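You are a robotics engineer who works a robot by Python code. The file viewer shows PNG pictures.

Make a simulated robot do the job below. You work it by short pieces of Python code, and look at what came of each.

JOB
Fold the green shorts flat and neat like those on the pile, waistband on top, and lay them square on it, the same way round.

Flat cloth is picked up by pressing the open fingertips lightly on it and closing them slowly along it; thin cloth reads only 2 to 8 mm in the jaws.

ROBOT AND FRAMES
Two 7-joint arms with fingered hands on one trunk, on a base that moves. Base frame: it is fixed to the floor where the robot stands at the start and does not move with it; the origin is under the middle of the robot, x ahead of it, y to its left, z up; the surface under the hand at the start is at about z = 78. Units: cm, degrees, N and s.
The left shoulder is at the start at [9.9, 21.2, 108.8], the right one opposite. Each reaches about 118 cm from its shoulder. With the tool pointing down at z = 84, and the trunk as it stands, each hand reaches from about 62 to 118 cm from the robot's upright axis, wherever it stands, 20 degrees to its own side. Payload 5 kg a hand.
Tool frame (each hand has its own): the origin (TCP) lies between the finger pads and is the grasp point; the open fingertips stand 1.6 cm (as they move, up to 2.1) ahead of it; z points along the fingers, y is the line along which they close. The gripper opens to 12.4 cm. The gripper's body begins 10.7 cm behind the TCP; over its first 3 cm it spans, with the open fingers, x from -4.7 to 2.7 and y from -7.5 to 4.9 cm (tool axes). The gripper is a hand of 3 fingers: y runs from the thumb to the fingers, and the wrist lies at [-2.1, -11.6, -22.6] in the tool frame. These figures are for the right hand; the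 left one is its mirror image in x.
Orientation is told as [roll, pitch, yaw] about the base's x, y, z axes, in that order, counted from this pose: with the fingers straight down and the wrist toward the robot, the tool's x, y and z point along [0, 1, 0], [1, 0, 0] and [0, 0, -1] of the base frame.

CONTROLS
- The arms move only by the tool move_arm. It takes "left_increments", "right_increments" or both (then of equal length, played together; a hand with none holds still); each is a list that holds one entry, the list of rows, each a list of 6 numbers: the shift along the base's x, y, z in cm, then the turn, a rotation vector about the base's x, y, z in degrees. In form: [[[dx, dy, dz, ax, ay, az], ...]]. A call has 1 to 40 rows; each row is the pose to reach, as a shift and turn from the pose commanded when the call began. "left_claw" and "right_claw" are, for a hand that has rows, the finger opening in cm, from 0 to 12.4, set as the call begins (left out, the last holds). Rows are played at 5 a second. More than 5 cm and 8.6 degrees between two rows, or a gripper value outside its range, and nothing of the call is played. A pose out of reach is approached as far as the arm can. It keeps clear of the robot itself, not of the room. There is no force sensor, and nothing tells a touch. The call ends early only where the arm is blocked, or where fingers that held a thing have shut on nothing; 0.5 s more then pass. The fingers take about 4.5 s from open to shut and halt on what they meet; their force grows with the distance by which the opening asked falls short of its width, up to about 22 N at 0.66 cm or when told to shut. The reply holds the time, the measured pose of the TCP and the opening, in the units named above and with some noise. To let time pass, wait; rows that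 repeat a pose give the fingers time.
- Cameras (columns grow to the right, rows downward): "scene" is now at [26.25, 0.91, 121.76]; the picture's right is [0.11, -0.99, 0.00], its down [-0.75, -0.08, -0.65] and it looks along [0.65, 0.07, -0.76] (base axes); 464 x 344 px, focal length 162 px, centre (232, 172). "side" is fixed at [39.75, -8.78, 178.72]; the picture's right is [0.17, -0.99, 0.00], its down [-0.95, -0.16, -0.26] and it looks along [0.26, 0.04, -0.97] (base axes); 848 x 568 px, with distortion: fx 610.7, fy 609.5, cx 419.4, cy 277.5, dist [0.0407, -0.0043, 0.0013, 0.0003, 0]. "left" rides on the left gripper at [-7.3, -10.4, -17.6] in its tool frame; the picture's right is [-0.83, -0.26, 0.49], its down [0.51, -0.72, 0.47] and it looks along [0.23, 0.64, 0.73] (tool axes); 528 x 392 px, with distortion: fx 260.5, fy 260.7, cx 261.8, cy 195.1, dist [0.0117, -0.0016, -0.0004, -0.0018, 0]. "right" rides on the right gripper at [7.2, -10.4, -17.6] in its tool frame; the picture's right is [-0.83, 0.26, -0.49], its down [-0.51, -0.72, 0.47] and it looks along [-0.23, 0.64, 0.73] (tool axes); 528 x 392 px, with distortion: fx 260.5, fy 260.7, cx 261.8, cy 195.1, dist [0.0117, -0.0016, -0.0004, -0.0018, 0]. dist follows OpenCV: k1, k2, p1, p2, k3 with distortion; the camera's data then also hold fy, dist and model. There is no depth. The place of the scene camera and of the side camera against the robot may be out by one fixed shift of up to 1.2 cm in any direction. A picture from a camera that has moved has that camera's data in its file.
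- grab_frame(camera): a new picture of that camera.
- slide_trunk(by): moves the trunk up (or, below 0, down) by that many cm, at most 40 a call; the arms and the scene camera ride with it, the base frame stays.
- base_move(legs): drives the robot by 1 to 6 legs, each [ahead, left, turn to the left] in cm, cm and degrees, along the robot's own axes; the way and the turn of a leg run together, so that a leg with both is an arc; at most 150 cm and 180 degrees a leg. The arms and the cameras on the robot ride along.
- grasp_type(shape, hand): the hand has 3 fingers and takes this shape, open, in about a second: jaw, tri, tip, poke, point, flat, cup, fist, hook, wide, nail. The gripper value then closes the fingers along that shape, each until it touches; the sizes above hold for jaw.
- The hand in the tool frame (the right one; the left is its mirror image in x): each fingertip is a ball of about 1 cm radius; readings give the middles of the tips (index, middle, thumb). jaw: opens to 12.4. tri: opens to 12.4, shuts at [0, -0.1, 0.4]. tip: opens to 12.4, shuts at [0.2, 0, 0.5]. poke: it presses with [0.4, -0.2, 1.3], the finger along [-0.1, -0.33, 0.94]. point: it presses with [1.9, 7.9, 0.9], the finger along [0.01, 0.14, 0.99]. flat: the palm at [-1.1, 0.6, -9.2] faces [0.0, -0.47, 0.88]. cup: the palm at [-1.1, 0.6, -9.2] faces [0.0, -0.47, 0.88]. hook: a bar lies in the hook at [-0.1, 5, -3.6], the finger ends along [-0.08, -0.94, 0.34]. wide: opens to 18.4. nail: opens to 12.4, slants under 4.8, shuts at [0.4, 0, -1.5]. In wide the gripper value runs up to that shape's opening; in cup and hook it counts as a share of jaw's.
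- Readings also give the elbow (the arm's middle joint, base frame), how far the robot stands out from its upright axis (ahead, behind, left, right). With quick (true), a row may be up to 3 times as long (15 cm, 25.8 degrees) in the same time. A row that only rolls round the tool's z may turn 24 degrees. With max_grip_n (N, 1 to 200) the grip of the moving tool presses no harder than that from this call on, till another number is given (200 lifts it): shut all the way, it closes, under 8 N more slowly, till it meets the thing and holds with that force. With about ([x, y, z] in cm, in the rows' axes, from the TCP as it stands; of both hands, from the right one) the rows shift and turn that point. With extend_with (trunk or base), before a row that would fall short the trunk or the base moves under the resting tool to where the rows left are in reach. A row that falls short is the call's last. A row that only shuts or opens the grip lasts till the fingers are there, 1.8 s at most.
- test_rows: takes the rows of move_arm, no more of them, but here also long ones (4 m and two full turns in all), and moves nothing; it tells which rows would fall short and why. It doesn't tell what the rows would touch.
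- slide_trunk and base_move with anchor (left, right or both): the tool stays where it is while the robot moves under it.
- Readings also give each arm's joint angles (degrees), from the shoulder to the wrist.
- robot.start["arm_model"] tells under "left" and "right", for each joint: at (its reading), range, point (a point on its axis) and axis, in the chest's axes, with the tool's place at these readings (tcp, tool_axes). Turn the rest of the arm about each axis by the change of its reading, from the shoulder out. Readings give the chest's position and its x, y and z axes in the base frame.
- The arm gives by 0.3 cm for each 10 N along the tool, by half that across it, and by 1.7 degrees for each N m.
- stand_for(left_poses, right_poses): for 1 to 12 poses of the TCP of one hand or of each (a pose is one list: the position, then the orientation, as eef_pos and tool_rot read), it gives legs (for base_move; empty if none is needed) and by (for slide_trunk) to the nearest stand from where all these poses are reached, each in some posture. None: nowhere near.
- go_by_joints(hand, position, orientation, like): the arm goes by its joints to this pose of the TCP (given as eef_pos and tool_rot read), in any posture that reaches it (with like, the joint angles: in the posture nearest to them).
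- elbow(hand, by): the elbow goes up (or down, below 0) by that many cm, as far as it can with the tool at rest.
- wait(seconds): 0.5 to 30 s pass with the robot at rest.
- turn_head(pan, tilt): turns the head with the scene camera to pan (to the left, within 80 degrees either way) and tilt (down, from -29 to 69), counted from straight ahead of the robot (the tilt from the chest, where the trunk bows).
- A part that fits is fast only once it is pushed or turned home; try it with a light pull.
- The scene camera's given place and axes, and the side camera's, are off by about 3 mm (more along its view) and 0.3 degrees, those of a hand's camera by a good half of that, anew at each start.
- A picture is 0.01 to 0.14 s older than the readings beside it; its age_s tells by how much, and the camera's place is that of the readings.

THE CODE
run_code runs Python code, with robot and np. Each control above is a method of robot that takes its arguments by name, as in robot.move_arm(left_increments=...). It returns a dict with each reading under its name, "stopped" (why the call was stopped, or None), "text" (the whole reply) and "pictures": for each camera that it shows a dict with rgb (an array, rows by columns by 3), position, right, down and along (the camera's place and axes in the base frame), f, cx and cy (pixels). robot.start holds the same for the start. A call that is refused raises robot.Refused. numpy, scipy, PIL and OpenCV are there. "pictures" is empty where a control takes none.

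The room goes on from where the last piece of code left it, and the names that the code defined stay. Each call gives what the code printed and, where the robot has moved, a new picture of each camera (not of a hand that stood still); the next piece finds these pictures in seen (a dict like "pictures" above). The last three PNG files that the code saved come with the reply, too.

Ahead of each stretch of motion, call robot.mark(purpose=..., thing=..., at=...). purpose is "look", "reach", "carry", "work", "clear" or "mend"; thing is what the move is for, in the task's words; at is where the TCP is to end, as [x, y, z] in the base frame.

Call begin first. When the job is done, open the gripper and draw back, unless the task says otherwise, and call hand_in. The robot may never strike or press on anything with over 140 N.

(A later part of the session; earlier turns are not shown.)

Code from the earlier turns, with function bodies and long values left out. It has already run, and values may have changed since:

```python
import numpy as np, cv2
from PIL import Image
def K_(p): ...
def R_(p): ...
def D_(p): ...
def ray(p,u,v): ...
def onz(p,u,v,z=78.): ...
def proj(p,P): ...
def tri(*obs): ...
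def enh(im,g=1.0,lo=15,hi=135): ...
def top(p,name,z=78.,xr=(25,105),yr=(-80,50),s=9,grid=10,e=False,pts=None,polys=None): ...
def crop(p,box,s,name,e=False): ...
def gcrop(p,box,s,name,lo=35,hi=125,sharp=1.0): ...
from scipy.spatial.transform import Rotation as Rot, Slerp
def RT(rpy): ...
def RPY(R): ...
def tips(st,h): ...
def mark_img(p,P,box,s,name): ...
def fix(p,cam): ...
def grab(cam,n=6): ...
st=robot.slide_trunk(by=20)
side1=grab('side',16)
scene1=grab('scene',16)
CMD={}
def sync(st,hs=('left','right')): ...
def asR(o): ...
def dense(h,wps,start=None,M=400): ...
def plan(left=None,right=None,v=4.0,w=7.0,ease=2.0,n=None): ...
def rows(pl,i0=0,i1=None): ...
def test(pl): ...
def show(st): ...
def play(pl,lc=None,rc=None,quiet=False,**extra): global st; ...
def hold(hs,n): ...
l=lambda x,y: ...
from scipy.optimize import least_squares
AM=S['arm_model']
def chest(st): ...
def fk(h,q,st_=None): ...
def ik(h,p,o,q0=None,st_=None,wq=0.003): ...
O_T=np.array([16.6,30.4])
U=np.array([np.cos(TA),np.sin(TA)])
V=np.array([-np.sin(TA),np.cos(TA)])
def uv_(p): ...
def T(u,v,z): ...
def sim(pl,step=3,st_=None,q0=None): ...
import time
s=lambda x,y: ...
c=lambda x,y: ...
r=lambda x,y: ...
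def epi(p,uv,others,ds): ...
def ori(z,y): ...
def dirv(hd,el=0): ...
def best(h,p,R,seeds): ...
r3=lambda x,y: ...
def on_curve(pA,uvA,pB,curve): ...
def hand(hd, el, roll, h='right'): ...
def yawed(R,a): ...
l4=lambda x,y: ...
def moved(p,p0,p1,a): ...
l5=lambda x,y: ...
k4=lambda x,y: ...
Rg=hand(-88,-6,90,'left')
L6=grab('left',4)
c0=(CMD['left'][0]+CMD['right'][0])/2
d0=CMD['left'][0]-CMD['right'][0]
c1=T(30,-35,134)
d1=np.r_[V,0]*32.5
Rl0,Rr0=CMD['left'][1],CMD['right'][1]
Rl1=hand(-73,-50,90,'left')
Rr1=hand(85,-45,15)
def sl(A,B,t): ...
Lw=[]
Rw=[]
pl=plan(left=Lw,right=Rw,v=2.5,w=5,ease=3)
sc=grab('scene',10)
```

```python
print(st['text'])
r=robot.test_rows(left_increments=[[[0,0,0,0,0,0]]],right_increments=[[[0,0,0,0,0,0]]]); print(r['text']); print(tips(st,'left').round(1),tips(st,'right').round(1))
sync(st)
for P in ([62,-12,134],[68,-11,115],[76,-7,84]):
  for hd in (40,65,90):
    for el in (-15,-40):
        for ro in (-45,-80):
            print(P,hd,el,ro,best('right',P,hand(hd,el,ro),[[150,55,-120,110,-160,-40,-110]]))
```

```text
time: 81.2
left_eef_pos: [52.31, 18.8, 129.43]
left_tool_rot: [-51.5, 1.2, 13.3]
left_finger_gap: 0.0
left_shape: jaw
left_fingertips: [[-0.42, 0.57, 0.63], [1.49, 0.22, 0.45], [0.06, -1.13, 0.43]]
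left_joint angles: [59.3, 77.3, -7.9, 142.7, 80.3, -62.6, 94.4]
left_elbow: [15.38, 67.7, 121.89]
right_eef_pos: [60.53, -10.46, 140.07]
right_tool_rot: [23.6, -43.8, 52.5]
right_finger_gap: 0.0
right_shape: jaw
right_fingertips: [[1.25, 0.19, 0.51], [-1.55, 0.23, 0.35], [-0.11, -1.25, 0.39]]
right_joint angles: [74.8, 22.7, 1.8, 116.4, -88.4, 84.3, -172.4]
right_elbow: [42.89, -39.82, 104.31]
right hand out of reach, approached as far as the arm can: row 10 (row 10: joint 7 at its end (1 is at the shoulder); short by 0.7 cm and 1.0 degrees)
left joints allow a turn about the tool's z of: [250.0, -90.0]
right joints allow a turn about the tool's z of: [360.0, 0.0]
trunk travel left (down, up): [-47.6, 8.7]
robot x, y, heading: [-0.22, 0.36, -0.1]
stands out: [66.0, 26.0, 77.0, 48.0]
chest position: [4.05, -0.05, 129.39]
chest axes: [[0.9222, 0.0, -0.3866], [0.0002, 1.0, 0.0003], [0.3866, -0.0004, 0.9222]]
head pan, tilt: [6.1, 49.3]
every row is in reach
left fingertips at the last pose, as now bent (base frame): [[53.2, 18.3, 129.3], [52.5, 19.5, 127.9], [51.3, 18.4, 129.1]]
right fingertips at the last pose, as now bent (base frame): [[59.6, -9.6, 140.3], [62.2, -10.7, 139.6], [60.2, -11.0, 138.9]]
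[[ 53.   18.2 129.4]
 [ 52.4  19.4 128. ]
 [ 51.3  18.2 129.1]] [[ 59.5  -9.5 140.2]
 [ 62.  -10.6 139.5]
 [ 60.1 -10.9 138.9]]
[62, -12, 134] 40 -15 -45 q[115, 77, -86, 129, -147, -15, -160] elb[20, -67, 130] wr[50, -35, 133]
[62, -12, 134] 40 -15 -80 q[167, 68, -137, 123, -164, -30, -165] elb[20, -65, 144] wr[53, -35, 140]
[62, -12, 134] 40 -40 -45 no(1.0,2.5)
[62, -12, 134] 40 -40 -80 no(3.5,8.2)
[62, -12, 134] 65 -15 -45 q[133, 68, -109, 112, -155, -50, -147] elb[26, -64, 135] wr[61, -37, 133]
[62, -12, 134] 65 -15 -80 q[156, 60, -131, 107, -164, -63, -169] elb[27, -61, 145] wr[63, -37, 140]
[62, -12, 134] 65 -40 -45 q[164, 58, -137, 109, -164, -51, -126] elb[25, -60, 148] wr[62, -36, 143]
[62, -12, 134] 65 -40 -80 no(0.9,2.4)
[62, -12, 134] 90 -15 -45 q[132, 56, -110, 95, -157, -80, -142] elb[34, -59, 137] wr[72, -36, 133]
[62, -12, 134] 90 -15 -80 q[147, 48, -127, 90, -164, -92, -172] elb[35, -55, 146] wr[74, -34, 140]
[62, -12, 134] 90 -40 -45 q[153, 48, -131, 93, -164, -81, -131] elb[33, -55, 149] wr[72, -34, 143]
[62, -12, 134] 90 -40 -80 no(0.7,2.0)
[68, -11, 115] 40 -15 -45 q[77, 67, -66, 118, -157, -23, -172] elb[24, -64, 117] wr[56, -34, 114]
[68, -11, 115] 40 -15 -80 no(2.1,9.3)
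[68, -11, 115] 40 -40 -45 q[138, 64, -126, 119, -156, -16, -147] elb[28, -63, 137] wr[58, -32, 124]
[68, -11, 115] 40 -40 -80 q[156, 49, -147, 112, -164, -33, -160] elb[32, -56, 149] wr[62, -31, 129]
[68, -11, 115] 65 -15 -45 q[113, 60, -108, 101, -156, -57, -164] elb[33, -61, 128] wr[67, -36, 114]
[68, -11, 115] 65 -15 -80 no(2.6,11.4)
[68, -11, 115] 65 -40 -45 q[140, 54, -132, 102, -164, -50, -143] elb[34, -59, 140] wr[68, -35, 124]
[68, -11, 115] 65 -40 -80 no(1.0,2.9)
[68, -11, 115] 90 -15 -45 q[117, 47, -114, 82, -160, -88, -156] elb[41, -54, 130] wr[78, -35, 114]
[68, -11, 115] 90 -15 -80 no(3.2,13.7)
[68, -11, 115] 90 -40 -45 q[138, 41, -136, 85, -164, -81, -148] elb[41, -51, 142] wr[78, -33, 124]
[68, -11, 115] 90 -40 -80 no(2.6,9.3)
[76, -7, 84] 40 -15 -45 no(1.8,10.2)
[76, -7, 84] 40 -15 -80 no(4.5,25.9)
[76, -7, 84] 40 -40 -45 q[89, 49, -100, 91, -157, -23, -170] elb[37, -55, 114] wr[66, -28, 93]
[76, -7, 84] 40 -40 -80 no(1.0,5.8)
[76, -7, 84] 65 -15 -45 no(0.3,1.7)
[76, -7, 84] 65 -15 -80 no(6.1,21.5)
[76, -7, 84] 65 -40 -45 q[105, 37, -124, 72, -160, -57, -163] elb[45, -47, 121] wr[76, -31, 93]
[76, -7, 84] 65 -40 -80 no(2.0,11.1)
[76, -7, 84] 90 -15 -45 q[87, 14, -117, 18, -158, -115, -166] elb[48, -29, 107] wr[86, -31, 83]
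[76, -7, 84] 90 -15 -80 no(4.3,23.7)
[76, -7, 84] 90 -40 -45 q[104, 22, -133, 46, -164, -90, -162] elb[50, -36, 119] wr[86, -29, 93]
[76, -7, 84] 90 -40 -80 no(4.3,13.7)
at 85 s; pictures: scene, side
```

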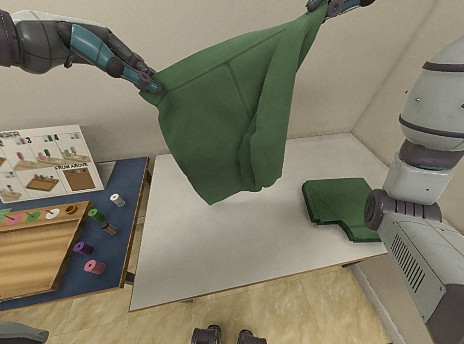

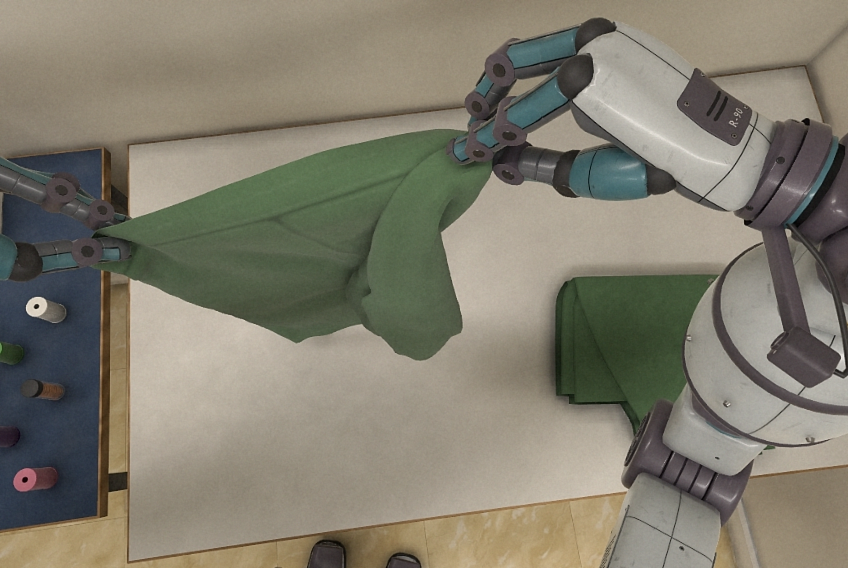

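```python
_play=play
def play(pl,lc=None,rc=None,quiet=False,**extra):
    global st
    N=len(next(iter(pl.values())))
    for i0 in range(0,N,40):
        kw=rows(pl,i0,i0+40); kw.update(extra)
        if lc is not None: kw['left_claw']=lc
        if rc is not None: kw['right_claw']=rc
        st=robot.move_arm(**kw)
        for h,L in pl.items(): CMD[h]=L[i0:i0+40][-1]
        odd=[x for x in st['text'].split('\n') if not x.startswith(('time','left_','right_','trunk t','robot x','stands','chest','head'))]
        if st['stopped'] or any('out of reach' in x for x in odd):
            print('!!',st['stopped'],odd); sync(st,pl.keys()); show(st); return st
        if odd: print(odd)
    if not quiet: show(st)
    return st
def jpath(h,q0,q1,P0,P1,N=10):
    rg=np.array(AM[h]['range']); Q=[np.array(q0,float)]
    for i in range(1,N):
        t=i/N; qr=(1-t)*np.array(q0)+t*np.array(q1); P=(1-t)*np.array(P0)+t*np.array(P1)
        r=least_squares(lambda q:np.r_[(fk(h,q)[0]-P)*10,(q-qr)*np.array([.5,.5,.5,.5,1,1,1])],np.clip(qr,rg[:,0]+1,rg[:,1]-1),bounds=(rg[:,0],rg[:,1])); Q.append(r.x)
    Q.append(np.array(q1,float)); return Q
def hr(R,h='right'):
    z=R[:,2]; hd=np.degrees(np.arctan2(z[1],z[0])); el=np.degrees(np.arcsin(z[2])); up=dirv(hd,el+90); side=dirv(hd-90 if h=='right' else hd+90)
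    return np.round([hd,el,np.degrees(np.arctan2(R[:,1]@side,R[:,1]@up))])
P1=np.array([64,-12,134.])
q1,e,er,J=ik('right',P1,hand(75,-25,-55),[150,55,-120,110,-160,-40,-130]); print(q1.round(),e,er)
Q=jpath('right',st['right_joint angles'],q1,st['right_eef_pos'],P1)
wps=[]
for q in Q[1:]:
    p,R,J=fk('right',q); wps.append((p,R)); print(q.round(),p.round(1),hr(R),J[3].round())
pl=plan(right=wps,w=6); test(pl)
pl=plan(right=[(P1,hand(75,-25,-55))],w=6); test(pl)
```

```text
[ 144.   58. -119.   99. -164.  -68. -142.] 0.0015052451635830131 0.007812659994874968
[  75.   36.   -7.  123.  -95.   71. -169.] [ 60.9 -10.6 139.5] [ 67. -44.  12.] [ 39. -49. 107.]
[  79.   50.  -19.  129. -102.   57. -166.] [ 61.3 -10.7 138.9] [ 49. -45.  -2.] [ 34. -57. 114.]
[  86.   62.  -34.  132. -109.   42. -163.] [ 61.7 -10.8 138.3] [ 38. -40. -14.] [ 29. -63. 121.]
[  94.   70.  -49.  133. -117.   25. -160.] [ 62.1 -11.  137.7] [ 36. -34. -20.] [ 25. -65. 125.]
[ 102.   74.  -63.  132. -125.    8. -157.] [ 62.4 -11.1 137.1] [ 39. -27. -22.] [ 22. -66. 127.]
[ 109.   75.  -77.  129. -134.   -9. -154.] [ 62.7 -11.3 136.5] [ 45. -20. -25.] [ 22. -67. 128.]
[ 117.   74.  -89.  123. -142.  -25. -151.] [ 63.1 -11.5 135.9] [ 52. -15. -30.] [ 23. -66. 130.]
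[ 126.   70. -100.  115. -149.  -40. -148.] [ 63.4 -11.6 135.2] [ 60. -13. -37.] [ 25. -65. 132.]
[ 135.   65. -111.  107. -157.  -55. -145.] [ 63.7 -11.8 134.6] [ 68. -17. -46.] [ 28. -63. 136.]
[ 144.   58. -119.   99. -164.  -68. -142.] [ 64. -12. 134.] [ 75. -25. -55.] [ 31. -60. 142.]
22 rows: every row is in reach
right fingertips at the last pose, as now bent (base frame): [[63.2, -11.7, 132.9], [65.0, -11.4, 135.2], [65.2, -12.2, 133.2]]
15 rows: right hand would fall short: row 2, 3, 4, 5, 6, 7, 8, 9, 10, 11, 12, 13, 14, 15 (row 2: joint 7 at its end (1 is at the shoulder); short by 0.5 cm and 6.0 degrees; another posture of the arm reaches the last pose; with extend_with the robot looks for a place from which the rows are in reach)
right fingertips at the last pose, as now bent (base frame): [[63.2, -11.7, 132.9], [65.0, -11.4, 135.2], [65.2, -12.2, 133.2]]
at 85 s; pictures: scene, side
```

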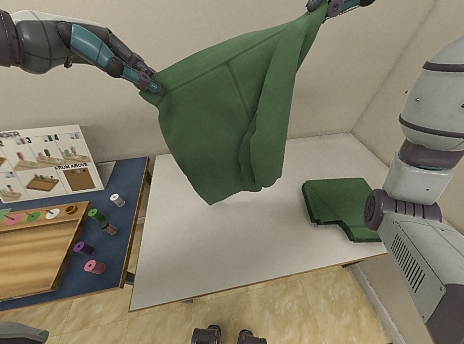

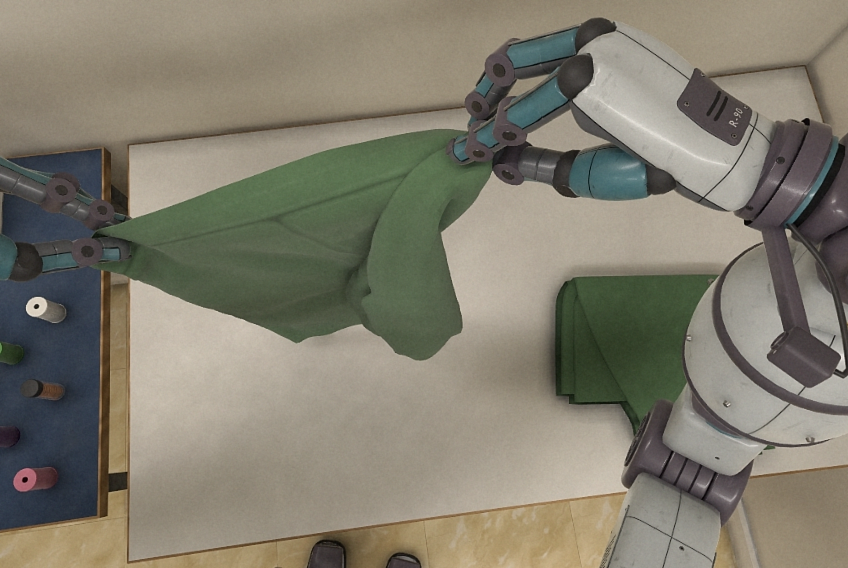

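```python
pl=plan(right=wps,w=6.5); n=len(pl['right'])
pl['left']=plan(left=[(P1+np.r_[V,0]*32.4,hand(-73,-45,90,'left'))],n=n)['left']
print([round(float(np.linalg.norm(a[0]-b[0])),1) for a,b in zip(pl['left'],pl['right'])])
robot.mark(purpose='work',thing='green shorts',at=list(map(float,P1)))
play(pl)
for i in range(2): time.sleep(2.5); grab('scene',1)
sc=grab('scene',10); sd=grab('side',6)
gcrop(sc,(100,0,370,240),4,'a.png',15,135,0.5)
```

```text
[32.2, 32.1, 32.0, 31.9, 31.9, 31.8, 31.8, 31.8, 31.8, 31.8, 31.9, 31.9, 32.0, 32.1, 32.1, 32.2, 32.3, 32.3, 32.4, 32.4]
["left joints allow a turn about the tool's z of: [250.0, -80.0]", "right joints allow a turn about the tool's z of: [90.0, -30.0]"]
t 90.1 stopped: None
left [54.78, 18.88, 133.81] [-45.0, 0.2, 16.6] gap 0.0 q [81.9, 66.4, -19.8, 138.0, 78.7, -82.4, 94.9] elb [25.09, 64.51, 121.2]
right [63.96, -11.77, 134.02] [-60.7, -31.4, 148.5] gap 0.0 q [144.5, 57.5, -120.2, 99.3, -163.3, -67.7, -143.3] elb [31.0, -59.8, 141.98]
at 93 s; pictures: scene, right, left, side, a.png
```

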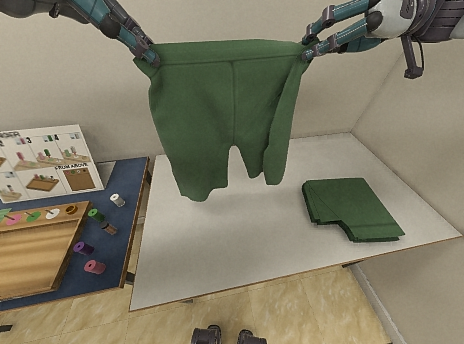

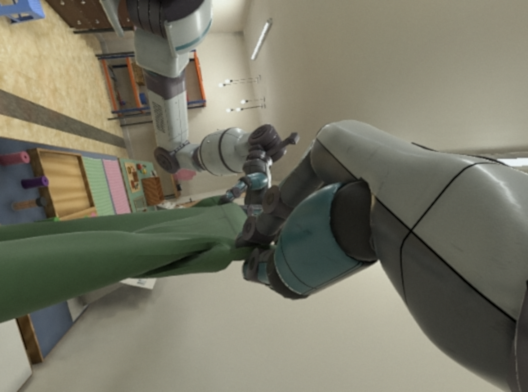

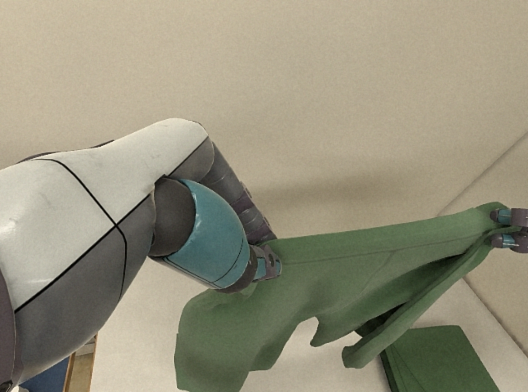

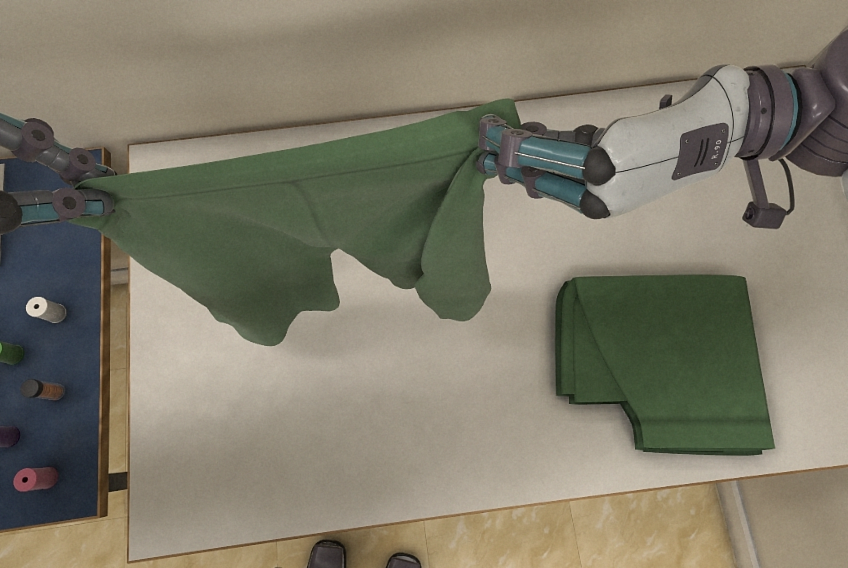

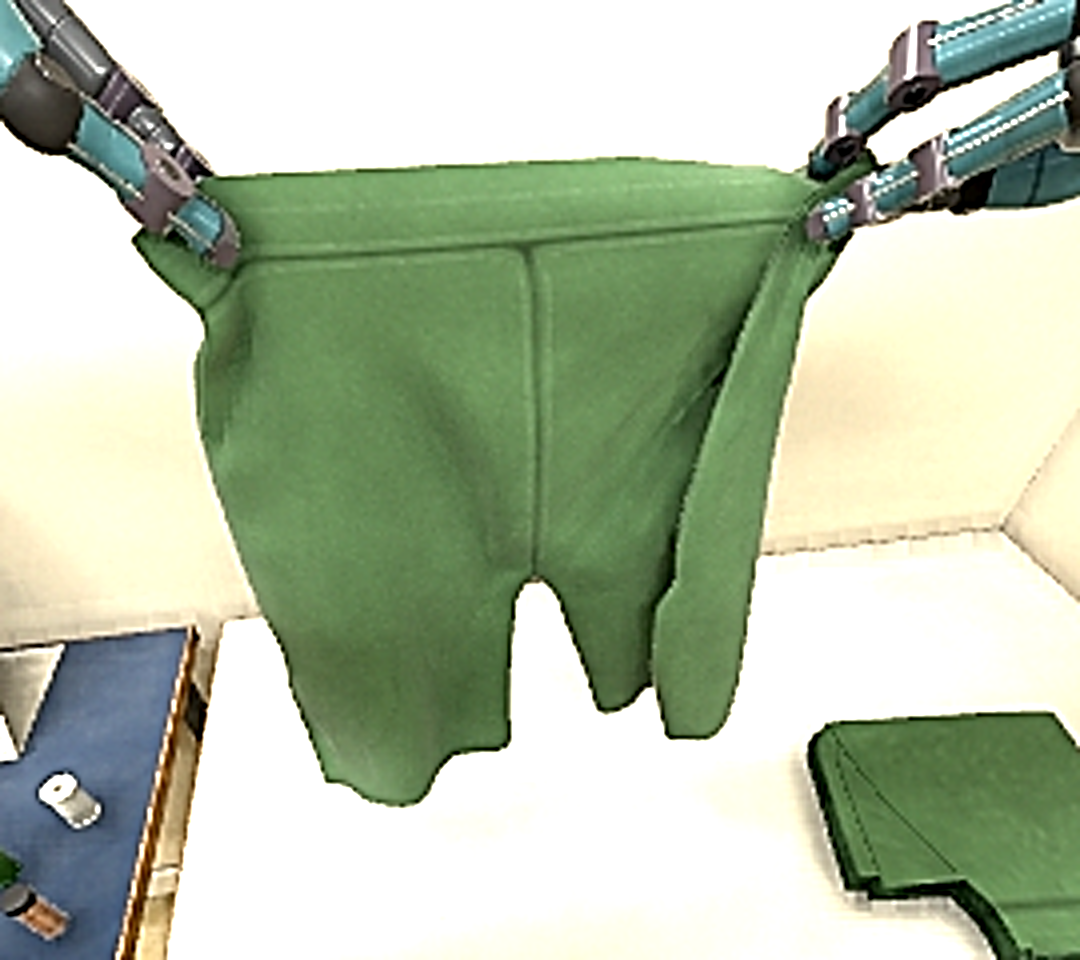

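```python
L7=grab('left',8); R7=grab('right',6)
c=lambda x,y:(100+x/4-.5,y/4-.5)
for k,o in {'crotch':[(sc,*c(535,577)),(sd,338,248),(L7,312,317)],'Linner':[(sc,*c(508,747)),(sd,336,309),(L7,270,368)],'Lwave':[(sc,*c(400,804)),(sd,270,345)],'Lout':[(sc,*c(327,778)),(sd,218,320)],
 'Rinner':[(sc,*c(598,708)),(L7,311,345)],'Rout':[(sc,*c(668,736)),(sd,440,318),(L7,345,365)],'Rfold':[(sc,*c(725,720)),(sd,488,300)],'waistmid':[(sc,*c(528,248)),(sd,294,182)]}.items():
    X,e=tri(*o); print(k,X.round(1),uv_(X).round(1),e)
print(uv_(st['left_eef_pos']),uv_(st['right_eef_pos']))
gcrop(L7,(160,180,528,392),3.3,'a.png',10,125,0.6)
gcrop(sd,(60,80,540,360),2.6,'b.png',25,135,0.6)
gcrop(R7,(0,170,320,340),3.5,'c.png',10,115,0.6)
```

```text
crotch [ 60.5   3.8 109. ] [ 34.3 -38.1] [0.3, 0.31, 0.41]
Linner [56.9  6.  90.3] [ 31.5 -35. ] [0.45, 0.49, 0.57]
Lwave [50.2 14.7 89.8] [ 27.6 -24.7] [0.7, 0.7]
Lout [52.6 22.9 89.3] [ 32.3 -17.6] [0.39, 0.39]
Rinner [60.8 -2.2 93.2] [ 32.9 -43.9] [0.22, 0.22]
Rout [57.5 -9.2 93.6] [ 27.7 -49.8] [0.43, 0.48, 0.27]
Rfold [ 61.8 -15.6  91.7] [ 30.  -57.1] [0.59, 0.59]
waistmid [ 58.7   4.  132.1] [ 32.7 -37.4] [0.23, 0.23]
[ 33.22081211 -22.06355462] [ 33.15018053 -54.05870911]
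at 93 s; pictures: a.png, b.png, c.png
```

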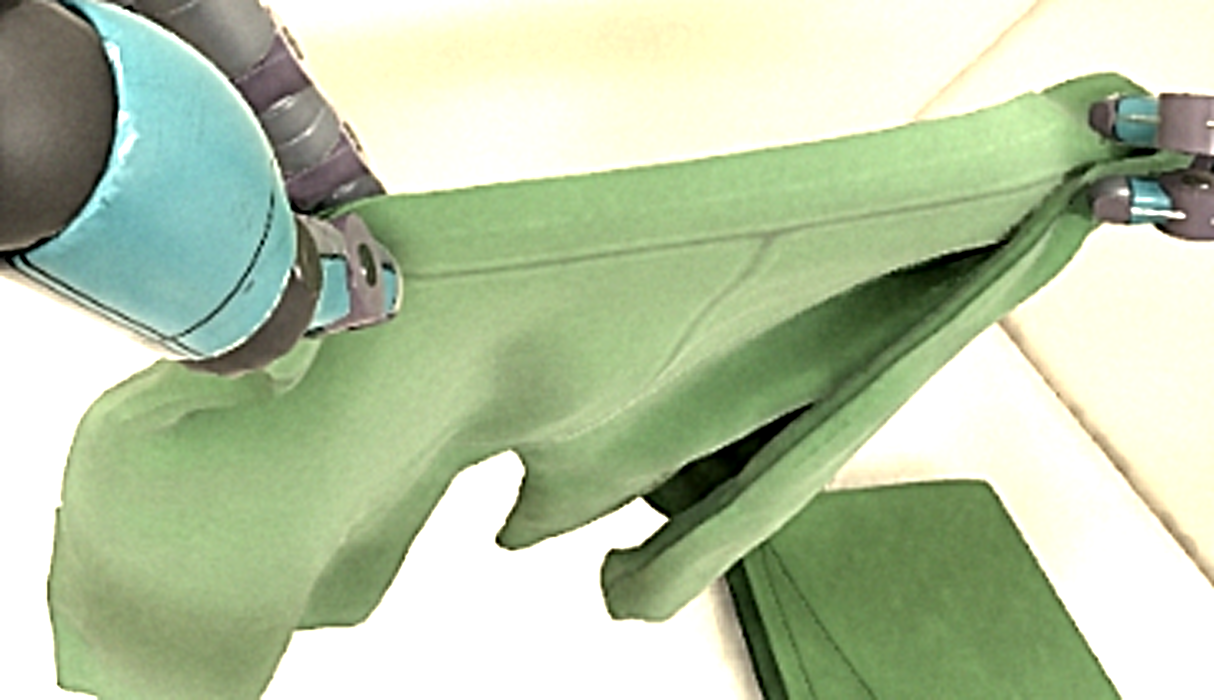

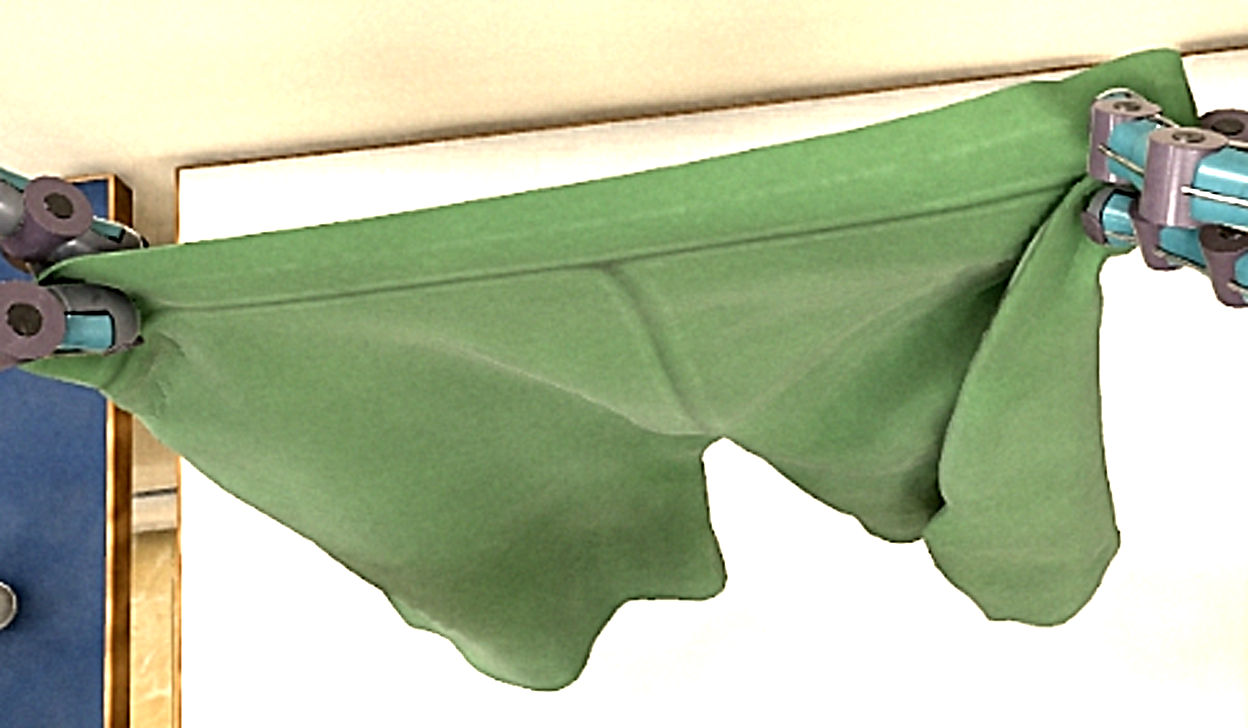

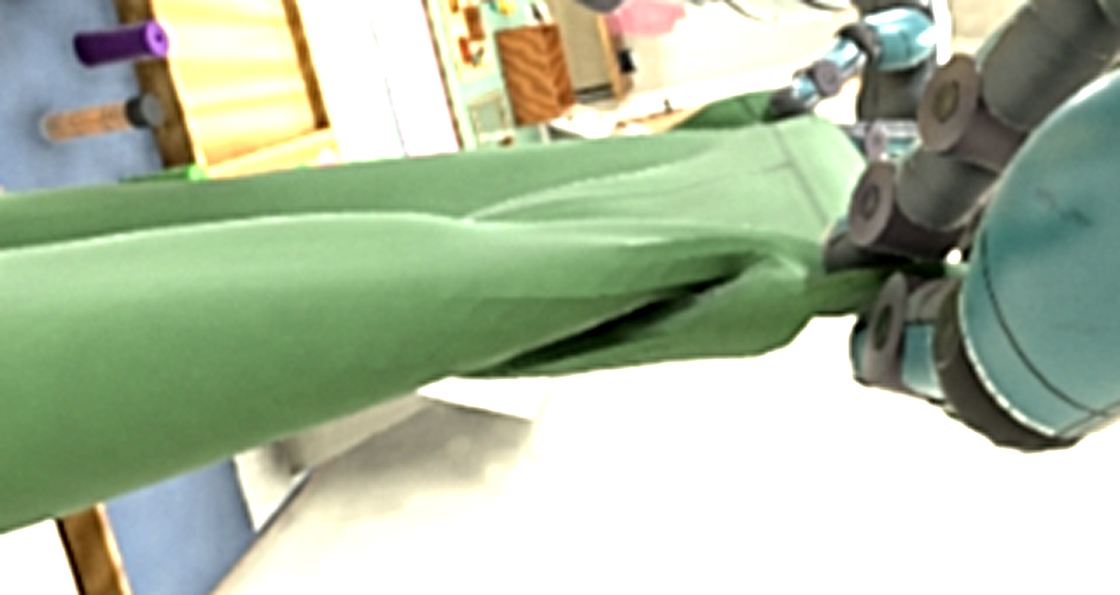

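```python
def stand(u,v,hd):
    c,C=chest(st); x,y,h0=st['robot x, y, heading']
    Rz=Rot.from_euler('z',hd-h0,degrees=True).as_matrix(); b=T(u,v,0)
    return {'chest position':Rz@(c-np.array([x,y,0]))+b,'chest axes':(Rz@C).T}
print(uv_(st['robot x, y, heading'][:2]))
A=16.8
sL=[70,60,-50,120,80,-80,50]; sRn=[140,55,-120,100,-160,-50,-140]; sRp=[90,55,-60,120,-110,70,-140]; sRo=[70,60,-50,120,80,-80,50]
keys=[('L start','left',T(8,-19,123),hand(-73,-45,90,'left'),[sL]),('R start','right',T(8,-51,123),hand(90,-25,-50),[sRn]),
('L end','left',T(56,-19,82),hand(-60,-45,70,'left'),[sL]),('R end','right',T(56,-51,82),hand(65,-40,-25),[sRn]),
('L hem','left',T(13,-62,80),RT([0,0,A-90]),[sL]),('L hem2','left',T(13,-7,81),RT([0,0,A-90]),[sL]),
('R w','right',T(55,-51,80),RT([0,0,A+90]),[sRn,sRp,sRo]),('R w45','right',T(55,-51,80),RT([0,0,A+45]),[sRn,sRp,sRo]),('R w2','right',T(55,-19,81),RT([0,0,A+45]),[sRn,sRp,sRo]),
('R w0','right',T(55,-32,80),RT([0,0,A]),[sRn,sRp,sRo]),('L w0','left',T(55,-19,80),RT([0,0,A-30]),[sL]),
('R near','right',T(6,-32,82),RT([0,0,A+30]),[sRn,sRp,sRo]),('L near','left',T(6,-19,82),RT([0,0,A-30]),[sL]),
('R pile','right',[73,-54,84],RT([0,0,20]),[sRn,sRp,sRo]),('L pile','left',[69,-33,84],RT([0,0,0]),[sL])]
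def chk(keys,s_):
    for nm,h,P,R,sds in keys:
        o=[]
        for q0 in sds:
            q,e,er,J=ik(h,np.array(P,float),R,q0,s_)
            o.append(('%s e(v%.0f z%.0f)'%(q.round().astype(int).tolist(),uv_(J[3])[1],J[3][2])) if e<.4 and er<1 else 'no(%.1f,%.1f)'%(e,er))
        print('  ',nm,' | '.join(o))
for s_ in [(-24.7,-24,0),(-30,-38,A),(-36,-38,A)]:
    print(s_); chk(keys,stand(*s_))
```

```text
[-24.77216562 -23.88968   ]
(-24.7, -24, 0)
   L start no(13.3,21.1)
   R start no(2.7,5.2)
   L end [33, 47, -23, 100, 45, -25, 49] e(v24 z96)
   R end [98, 27, -121, 55, -147, -57, -151] e(v-76 z116)
   L hem [71, 15, -82, 110, 41, -63, 17] e(v-7 z98)
   L hem2 [48, 92, -72, 139, 74, -25, -32] e(v40 z128)
   R w no(0.8,12.6) | no(0.8,12.6) | [84, 13, -58, 45, 90, -82, -85] e(v-66 z107)
   R w45 no(0.3,3.8) | no(1.9,8.8) | [78, 25, -62, 71, 74, -57, -29] e(v-74 z105)
   R w2 [107, 2, -114, 70, -97, 29, -166] e(v-58 z122) | [97, 5, -99, 70, -108, 39, -170] e(v-60 z115) | [83, 4, -76, 70, 57, -53, 1] e(v-58 z105)
   R w0 [107, 10, -115, 82, -134, 49, -99] e(v-65 z123) | [92, 14, -93, 82, -143, 60, -115] e(v-67 z112) | [80, 13, -75, 82, 28, -67, 53] e(v-65 z103)
   L w0 [65, 54, -58, 100, 44, -53, 33] e(v23 z107)
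   R near no(1.7,2.6) | no(1.7,2.6) | no(1.9,1.3)
   L near no(8.6,3.0)
   R pile no(1.0,4.5) | no(1.0,4.5) | [58, 69, -45, 86, 81, -45, -12] e(v-92 z114)
   L pile [86, -6, -86, 77, 26, -86, 83] e(v-26 z108)
(-30, -38, 16.8)
   L start no(4.9,8.2)
   R start no(3.3,5.2)
   L end [55, 39, -38, 79, 84, -29, 7] e(v11 z97)
   R end [94, 40, -111, 67, -144, -43, -158] e(v-88 z115)
   L hem [72, 17, -82, 112, 52, -62, -1] e(v-6 z98)
   L hem2 [46, 81, -53, 122, 102, -50, -67] e(v30 z120)
   R w no(0.9,10.0) | no(0.9,10.0) | [80, 24, -55, 54, 90, -75, -73] e(v-76 z106)
   R w45 no(0.5,4.2) | no(0.6,3.0) | [76, 34, -62, 77, 67, -52, -12] e(v-84 z105)
   R w2 [106, 6, -113, 63, -100, 30, -157] e(v-61 z121) | [96, 8, -95, 63, -112, 40, -162] e(v-63 z115) | [85, 7, -73, 63, 54, -51, 9] e(v-62 z107)
   R w0 [107, 14, -115, 77, -132, 53, -93] e(v-68 z123) | [93, 17, -93, 77, -143, 63, -105] e(v-70 z113) | [81, 16, -73, 77, 27, -70, 63] e(v-69 z105)
   L w0 [75, 40, -62, 81, 59, -50, 6] e(v11 z106)
   R near [109, 17, -131, 141, -164, 80, -67] e(v-71 z123) | [108, 18, -130, 141, -164, 81, -68] e(v-72 z122) | [55, 33, -82, 141, 5, -91, 60] e(v-82 z93)
   L near no(2.3,2.5)
   R pile [107, 90, -112, 104, -114, 28, -155] e(v-107 z127) | [71, 90, -76, 104, -114, 28, -155] e(v-107 z127) | [5, 67, 10, 104, 62, -51, 8] e(v-104 z110)
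   L pile [83, -7, -86, 84, 25, -82, 73] e(v-26 z106)
(-36, -38, 16.8)
   L start no(2.1,3.6)
   R start no(1.1,2.0)
   L end [61, 32, -35, 66, 87, -34, -2] e(v6 z97)
   R end [95, 32, -115, 51, -143, -50, -152] e(v-82 z115)
   L hem [73, 16, -80, 105, 58, -60, -8] e(v-7 z99)
   L hem2 [45, 72, -45, 114, 100, -59, -66] e(v28 z114)
   R w no(0.6,9.8) | no(0.6,9.8) | [87, 13, -51, 29, 88, -78, -86] e(v-68 z110)
   R w45 no(0.5,5.3) | no(1.6,6.9) | [80, 27, -60, 63, 71, -52, -21] e(v-79 z106)
   R w2 no(0.4,1.4) | no(0.4,1.4) | [88, 0, -72, 45, 62, -48, -3] e(v-56 z110)
   R w0 [106, 10, -114, 64, -126, 49, -102] e(v-65 z121) | [95, 13, -93, 64, -138, 58, -112] e(v-66 z114) | [84, 11, -74, 64, 30, -64, 58] e(v-66 z107)
   L w0 [79, 33, -62, 68, 63, -50, -3] e(v7 z107)
   R near [98, 29, -116, 136, -162, 77, -88] e(v-80 z116) | [80, 34, -99, 136, -164, 82, -104] e(v-83 z106) | [60, 34, -79, 136, 12, -86, 59] e(v-83 z96)
   L near [44, 73, -61, 142, 23, -54, 48] e(v28 z113)
   R pile [111, 83, -116, 97, -109, 27, -157] e(v-107 z127) | [76, 83, -77, 97, -110, 32, -160] e(v-107 z124) | [56, 82, -54, 97, 69, -34, 18] e(v-107 z122)
   L pile [85, -8, -84, 76, 27, -76, 68] e(v-27 z107)
at 93 s; pictures: none, as the robot has not moved
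```

```python
def leg_to(u,v,hd):
    x,y,h0=st['robot x, y, heading']; d=T(u,v,0)[:2]-[x,y]; dh=hd-h0; a=np.radians(h0+dh/2)
    k=1 if abs(dh)<1e-3 else np.radians(dh/2)/np.sin(np.radians(dh/2))
    return [float(k*(d[0]*np.cos(a)+d[1]*np.sin(a))),float(k*(-d[0]*np.sin(a)+d[1]*np.cos(a))),float(dh)]
lg=leg_to(-55,-36,A); print(lg)
robot.mark(purpose='carry',thing='green shorts',at=list(map(float,T(0,-18,134))))
st=robot.base_move(legs=[lg]); sync(st); show(st)
print(st['robot x, y, heading'],uv_(st['robot x, y, heading'][:2]),uv_(st['left_eef_pos']),uv_(st['right_eef_pos']))
```

```text
[-28.22232576514472, -16.480401540991565, 16.900000000000002]
t 95.4 stopped: None
left [21.3, 13.7, 133.84] [-45.0, 0.2, 33.8] gap 0.0 q [81.9, 66.4, -19.8, 138.0, 78.7, -82.4, 94.9] elb [-20.5, 48.59, 121.19]
right [39.1, -12.91, 134.03] [-60.6, -31.3, 165.5] gap 0.0 q [144.6, 57.5, -120.3, 99.3, -163.4, -67.7, -143.2] elb [21.72, -68.51, 142.0]
[-24.93, -20.46, 17.0] [-54.45763593 -36.68577912] [ -0.32742937 -17.34568505] [  9.02172157 -47.96472287]
at 95 s; pictures: scene, right, left, side
```

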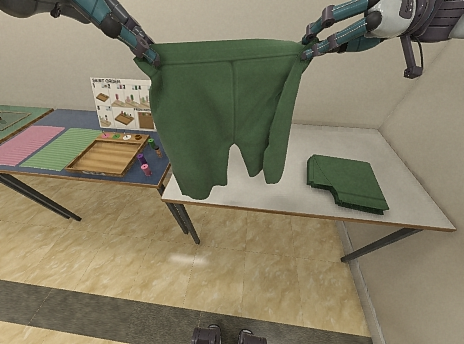

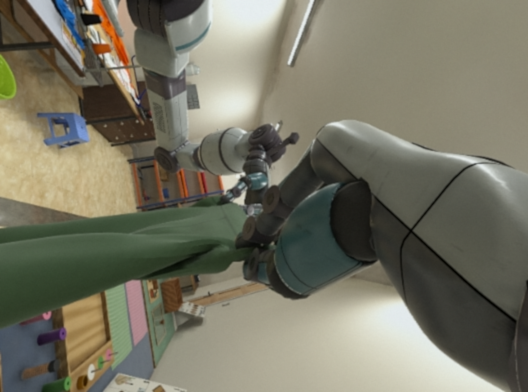

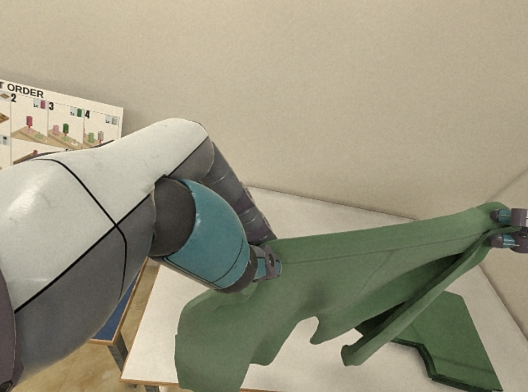

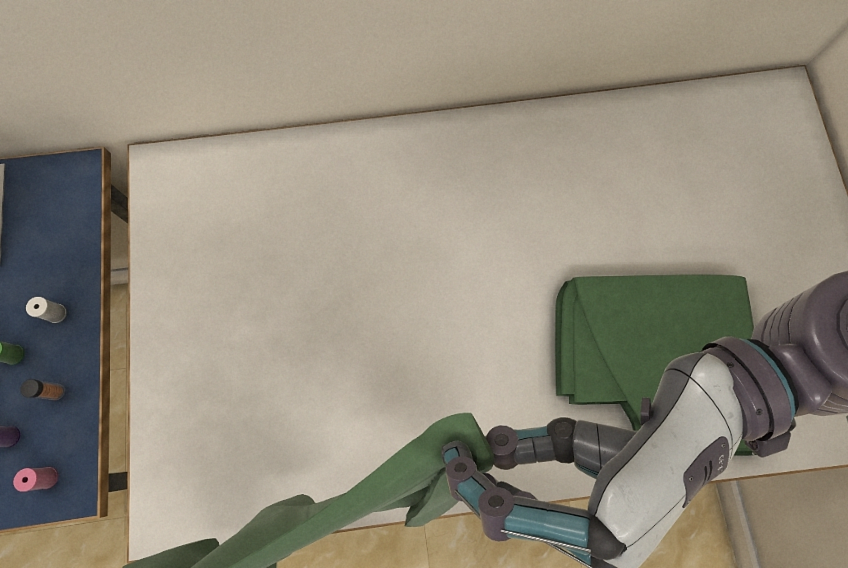

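```python
def low(h,p,R):
    sx=1 if h=='right' else -1
    cam=p+R@np.array([7.2*sx,-10.4,-17.6]); wr=p+R@np.array([-2.1*sx,-11.6,-22.6]); return cam,wr
def clear(pl,step=4):
    for h,L in pl.items():
        print(h,' '.join('[%d cam v%.0f z%.0f wr v%.0f u%.0f z%.0f]'%(i,uv_(low(h,*L[i])[0])[1],low(h,*L[i])[0][2],uv_(low(h,*L[i])[1])[1],uv_(low(h,*L[i])[1])[0],low(h,*L[i])[1][2]) for i in list(range(0,len(L)-1,step))+[len(L)-1]))
print(hr(CMD['left'][1],'left'),hr(CMD['right'][1]))
way=[(-3,119),(10,114),(24,105),(33,94),(36.5,86)]
Lo=[hand(-68,-35,90,'left'),hand(-65,-42,90,'left'),hand(-60,-45,85,'left'),hand(-55,-48,80,'left'),hand(-50,-50,75,'left')]
Ro=[hand(95,-25,-50),hand(92,-30,-48),hand(88,-38,-42),hand(82,-45,-32),hand(78,-50,-25)]
pl=plan(left=[(T(u,-18,z),o) for (u,z),o in zip(way,Lo)],right=[(T(u,-50.2,z),o) for (u,z),o in zip(way,Ro)],v=3.2,w=5,ease=3)
sim(pl,5); clear(pl); test(pl)
print([round(float(np.linalg.norm(a[0]-b[0])),1) for a,b in zip(pl['left'],pl['right'])])
```

```text
[-56. -45.  90.] [ 92. -25. -55.]
left 0 [ 21.  14. 134.] [-45.   0.  34.] q [ 85.  70. -25. 138.  80. -78.  96.] err 0.0 0.0 elb [-23.  49. 123.] wr [  2.  22. 148.]
left 5 [ 19.  12. 125.] [-50.   0.  28.] q [ 73.  87. -33. 144.  77. -47.  93.] err 0.0 0.0 elb [-35.  49. 128.] wr [  0.  24. 137.]
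left 10 [ 27.  15. 116.] [-50.   0.  24.] q [ 67.  77. -41. 133.  69. -42.  83.] err 0.0 0.0 elb [-29.  49. 121.] wr [  9.  27. 128.]
left 15 [ 40.  19. 109.] [-46.  -2.  26.] q [ 72.  62. -47. 115.  62. -46.  74.] err 0.0 0.0 elb [-19.  47. 114.] wr [ 21.  29. 122.]
left 20 [51. 22. 98.] [-43.  -6.  27.] q [ 72.  50. -53.  97.  56. -39.  64.] err 0.0 0.0 elb [-11.  43. 109.] wr [ 31.  31. 112.]
left 25 [57. 24. 86.] [-39.  -9.  28.] q [ 70.  41. -56.  81.  49. -29.  58.] err 0.0 0.0 elb [ -7.  38. 104.] wr [ 37.  31. 101.]
left 26 [57. 24. 86.] [-39. -10.  28.] q [ 69.  41. -56.  80.  49. -29.  58.] err 0.0 0.0 elb [ -7.  38. 104.] wr [ 37.  31. 100.]
right 0 [ 39. -13. 134.] [-61. -31. 166.] q [ 144.   58. -120.  100. -164.  -67. -143.] err 0.0 0.0 elb [ 22. -69. 142.] wr [ 50. -35. 139.]
right 5 [ 30. -17. 125.] [-60. -34. 166.] q [ 150.   66. -134.  115. -164.  -64. -152.] err 0.0 0.0 elb [ 17. -74. 140.] wr [ 42. -39. 129.]
right 10 [ 36. -16. 116.] [-54. -36. 160.] q [ 138.   60. -133.  106. -164.  -65. -155.] err 0.0 0.0 elb [ 22. -70. 138.] wr [ 47. -38. 121.]
right 15 [ 49. -12. 109.] [-45. -36. 149.] q [ 127.   48. -129.   83. -161.  -68. -151.] err 0.0 0.0 elb [ 29. -61. 135.] wr [ 59. -35. 116.]
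right 20 [60. -9. 98.] [-33. -37. 131.] q [ 116.   36. -130.   61. -155.  -67. -145.] err 0.0 0.0 elb [ 33. -51. 129.] wr [ 66. -32. 107.]
right 25 [66. -7. 86.] [-20. -36. 110.] q [ 105.   27. -130.   44. -150.  -62. -138.] err 0.0 0.0 elb [ 33. -45. 121.] wr [ 68. -30.  98.]
right 26 [66. -7. 86.] [-20. -36. 109.] q [ 105.   27. -130.   43. -150.  -62. -137.] err 0.0 0.0 elb [ 33. -44. 120.] wr [ 68. -30.  97.]
left [0 cam v-13 z151 wr v-4 u-17 z148] [4 cam v-12 z144 wr v-2 u-18 z140] [8 cam v-10 z134 wr v-0 u-14 z129] [12 cam v-11 z131 wr v-2 u-3 z127] [16 cam v-12 z124 wr v-3 u7 z121] [20 cam v-14 z115 wr v-4 u14 z112] [24 cam v-15 z104 wr v-5 u19 z102] [26 cam v-15 z102 wr v-5 u19 z100]
right [0 cam v-69 z130 wr v-73 u13 z139] [4 cam v-71 z124 wr v-74 u6 z132] [8 cam v-72 z114 wr v-75 u4 z122] [12 cam v-72 z112 wr v-75 u15 z120] [16 cam v-71 z107 wr v-74 u24 z115] [20 cam v-70 z101 wr v-74 u29 z107] [24 cam v-68 z93 wr v-73 u32 z99] [26 cam v-67 z91 wr v-73 u32 z97]
27 rows: every row is in reach
left fingertips at the last pose, as now bent (base frame): [[57.6, 23.5, 86.0], [56.7, 24.7, 84.7], [55.9, 23.0, 85.3]]
right fingertips at the last pose, as now bent (base frame): [[64.7, -6.7, 85.4], [67.6, -6.5, 86.3], [66.6, -7.8, 84.9]]
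[31.9, 31.8, 31.6, 31.5, 31.5, 31.7, 32.0, 32.2, 32.2, 32.2, 32.2, 32.2, 32.2, 32.2, 32.2, 32.2, 32.2, 32.2, 32.2, 32.2, 32.2, 32.2, 32.2, 32.2, 32.2, 32.2, 32.2]
at 98 s; pictures: scene, side
```

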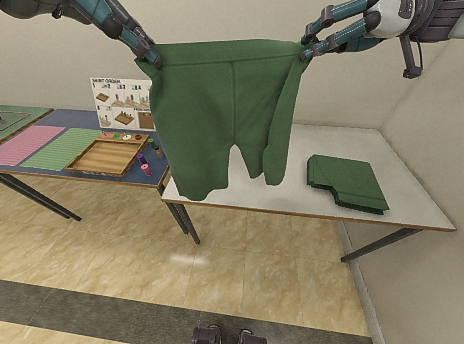

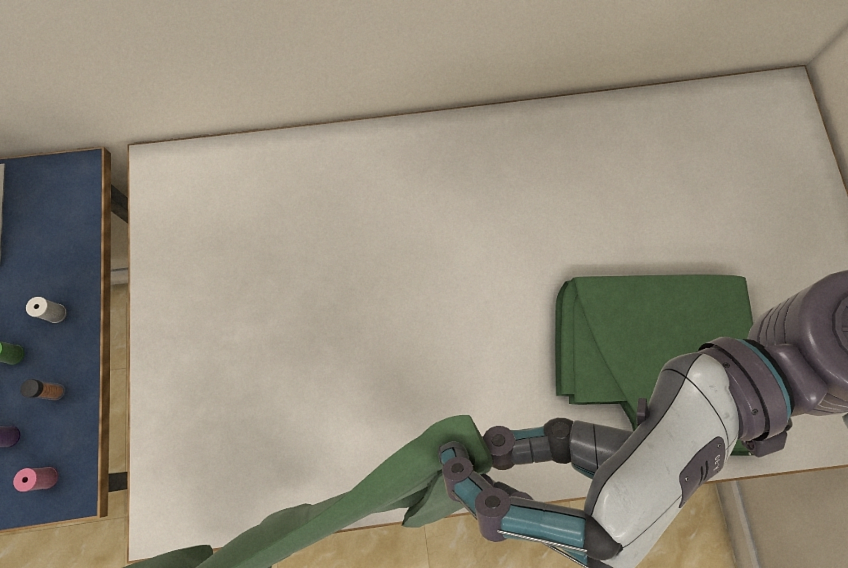

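```python
way=[(-3.5,127),(-2,118),(10,114),(24,105),(33,94),(36.5,86)]
Lo=[hand(-72,-28,90,'left'),hand(-70,-33,90,'left')]+Lo[1:]
Ro=[hand(93,-22,-50),hand(94,-25,-50)]+Ro[1:]
pl=plan(left=[(T(u,-18,z),o) for (u,z),o in zip(way,Lo)],right=[(T(u,-50.2,z),o) for (u,z),o in zip(way,Ro)],v=3.2,w=5,ease=3)
r=robot.test_rows(**rows(pl)); print(r['text'])
if 'every row' in r['text']:
    robot.mark(purpose='work',thing='green shorts',at=list(map(float,T(36.5,-18,86))))
    play(pl)
```

```text
every row is in reach
left fingertips at the last pose, as now bent (base frame): [[57.6, 23.5, 86.0], [56.7, 24.7, 84.7], [55.9, 23.0, 85.3]]
right fingertips at the last pose, as now bent (base frame): [[64.7, -6.7, 85.4], [67.6, -6.5, 86.3], [66.6, -7.8, 84.9]]
["left joints allow a turn about the tool's z of: [10.0, -150.0]", "right joints allow a turn about the tool's z of: [60.0, -30.0]"]
t 107.2 stopped: None
left [56.86, 23.44, 85.98] [-39.0, -9.3, 28.1] gap 0.0 q [59.8, 33.0, -35.7, 79.9, 47.9, -37.6, 43.2] elb [-7.2, 32.71, 97.49]
right [65.91, -6.74, 86.06] [-19.7, -36.2, 109.7] gap 0.0 q [104.7, 26.3, -130.2, 43.2, -149.2, -62.4, -137.6] elb [33.3, -44.09, 120.21]
at 107 s; pictures: scene, right, left, side
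```

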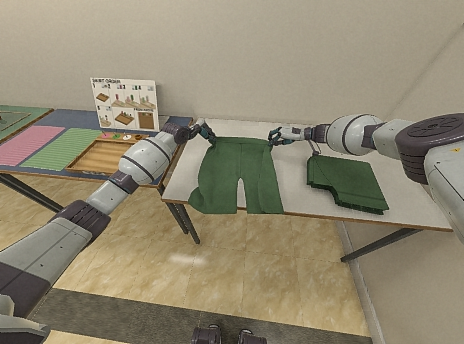

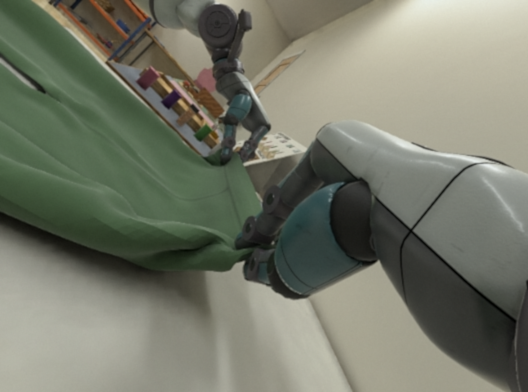

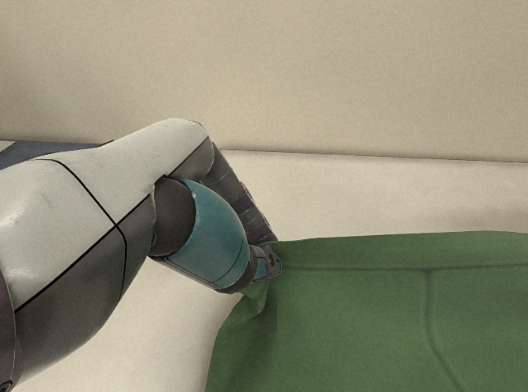

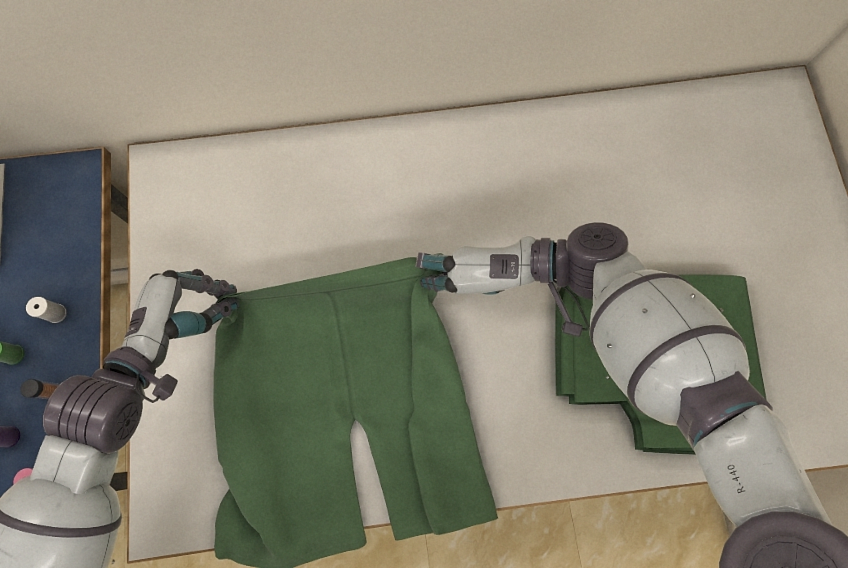

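```python
SP=[]
for a,b in [((25,479),(89,267)),((36,306),(114,197)),((30,388),(104,223))]:
    X,e=tri((side1,*a),(scene1,*b)); SP.append(X); print(X.round(1),uv_(X).round(1),e)
p,R,J=fk('left',st['left_joint angles'])
for d in (0,10,19):
    seg=np.linspace(J[3],J[5],30)+np.r_[U*d,0]
    print(d,[round(float(np.linalg.norm(seg-s_,axis=1).min()),1) for s_ in SP])
sd=grab('side',6); sc=grab('scene',8)
def topT(p,name,z=78.6,ur=(-8,72),vr=(-105,8),s=10,grid=5,lo=20,hi=150,pts=None,polys=None):
    us=np.arange(ur[1],ur[0],-1/s); vs=np.arange(vr[1],vr[0],-1/s); Vv,Uu=np.meshgrid(vs,us)
    P=np.c_[O_T+Uu.reshape(-1,1)*U+Vv.reshape(-1,1)*V,np.full(Uu.size,z)]
    q=proj(p,P).astype(np.float32); im=cv2.remap(p['rgb'],q[:,0].reshape(Uu.shape),q[:,1].reshape(Uu.shape),cv2.INTER_CUBIC).astype(np.float32)
    im=im+0.6*(im-cv2.GaussianBlur(im,(0,0),s*.3)); im=(np.clip((im-lo)/(hi-lo),0,1)*255).astype(np.uint8)
    f=lambda u,v:(int(round((vr[1]-v)*s)),int(round((ur[1]-u)*s)))
    gu=range(int(np.ceil(ur[0]/grid))*grid,int(ur[1])+1,grid); gv=range(int(np.ceil(vr[0]/grid))*grid,int(vr[1])+1,grid)
    for u in gu:
        cv2.putText(im,str(u),(2,f(u,0)[1]+4),0,.42,(255,0,0),1)
        for v in gv: cv2.circle(im,f(u,v),1,(255,60,60) if (u%10==0 and v%10==0) else (230,230,0),-1)
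    for v in gv: cv2.putText(im,str(v),(f(0,v)[0]-12,12),0,.42,(0,0,255),1)
    for q in (pts or []): cv2.circle(im,f(*q),5,(255,0,255),1)
    for pl_ in (polys or []): cv2.polylines(im,[np.array([f(*q) for q in pl_])],True,(255,0,255),1)
    Image.fromarray(im).save(name)
topT(sd,'a.png',ur=(-10,50),vr=(-75,5),s=14)
```

```text
[26.3 45.4 84.6] [13.6 11.5] [0.23, 0.23]
[50.8 51.9 85.2] [38.9 10.7] [0.15, 0.15]
[38.8 46.5 88.3] [25.9  9. ] [0.04, 0.04]
0 [20.4, 29.3, 19.7]
10 [17.8, 23.9, 16.8]
19 [15.8, 21.2, 14.4]
at 107 s; pictures: a.png
```

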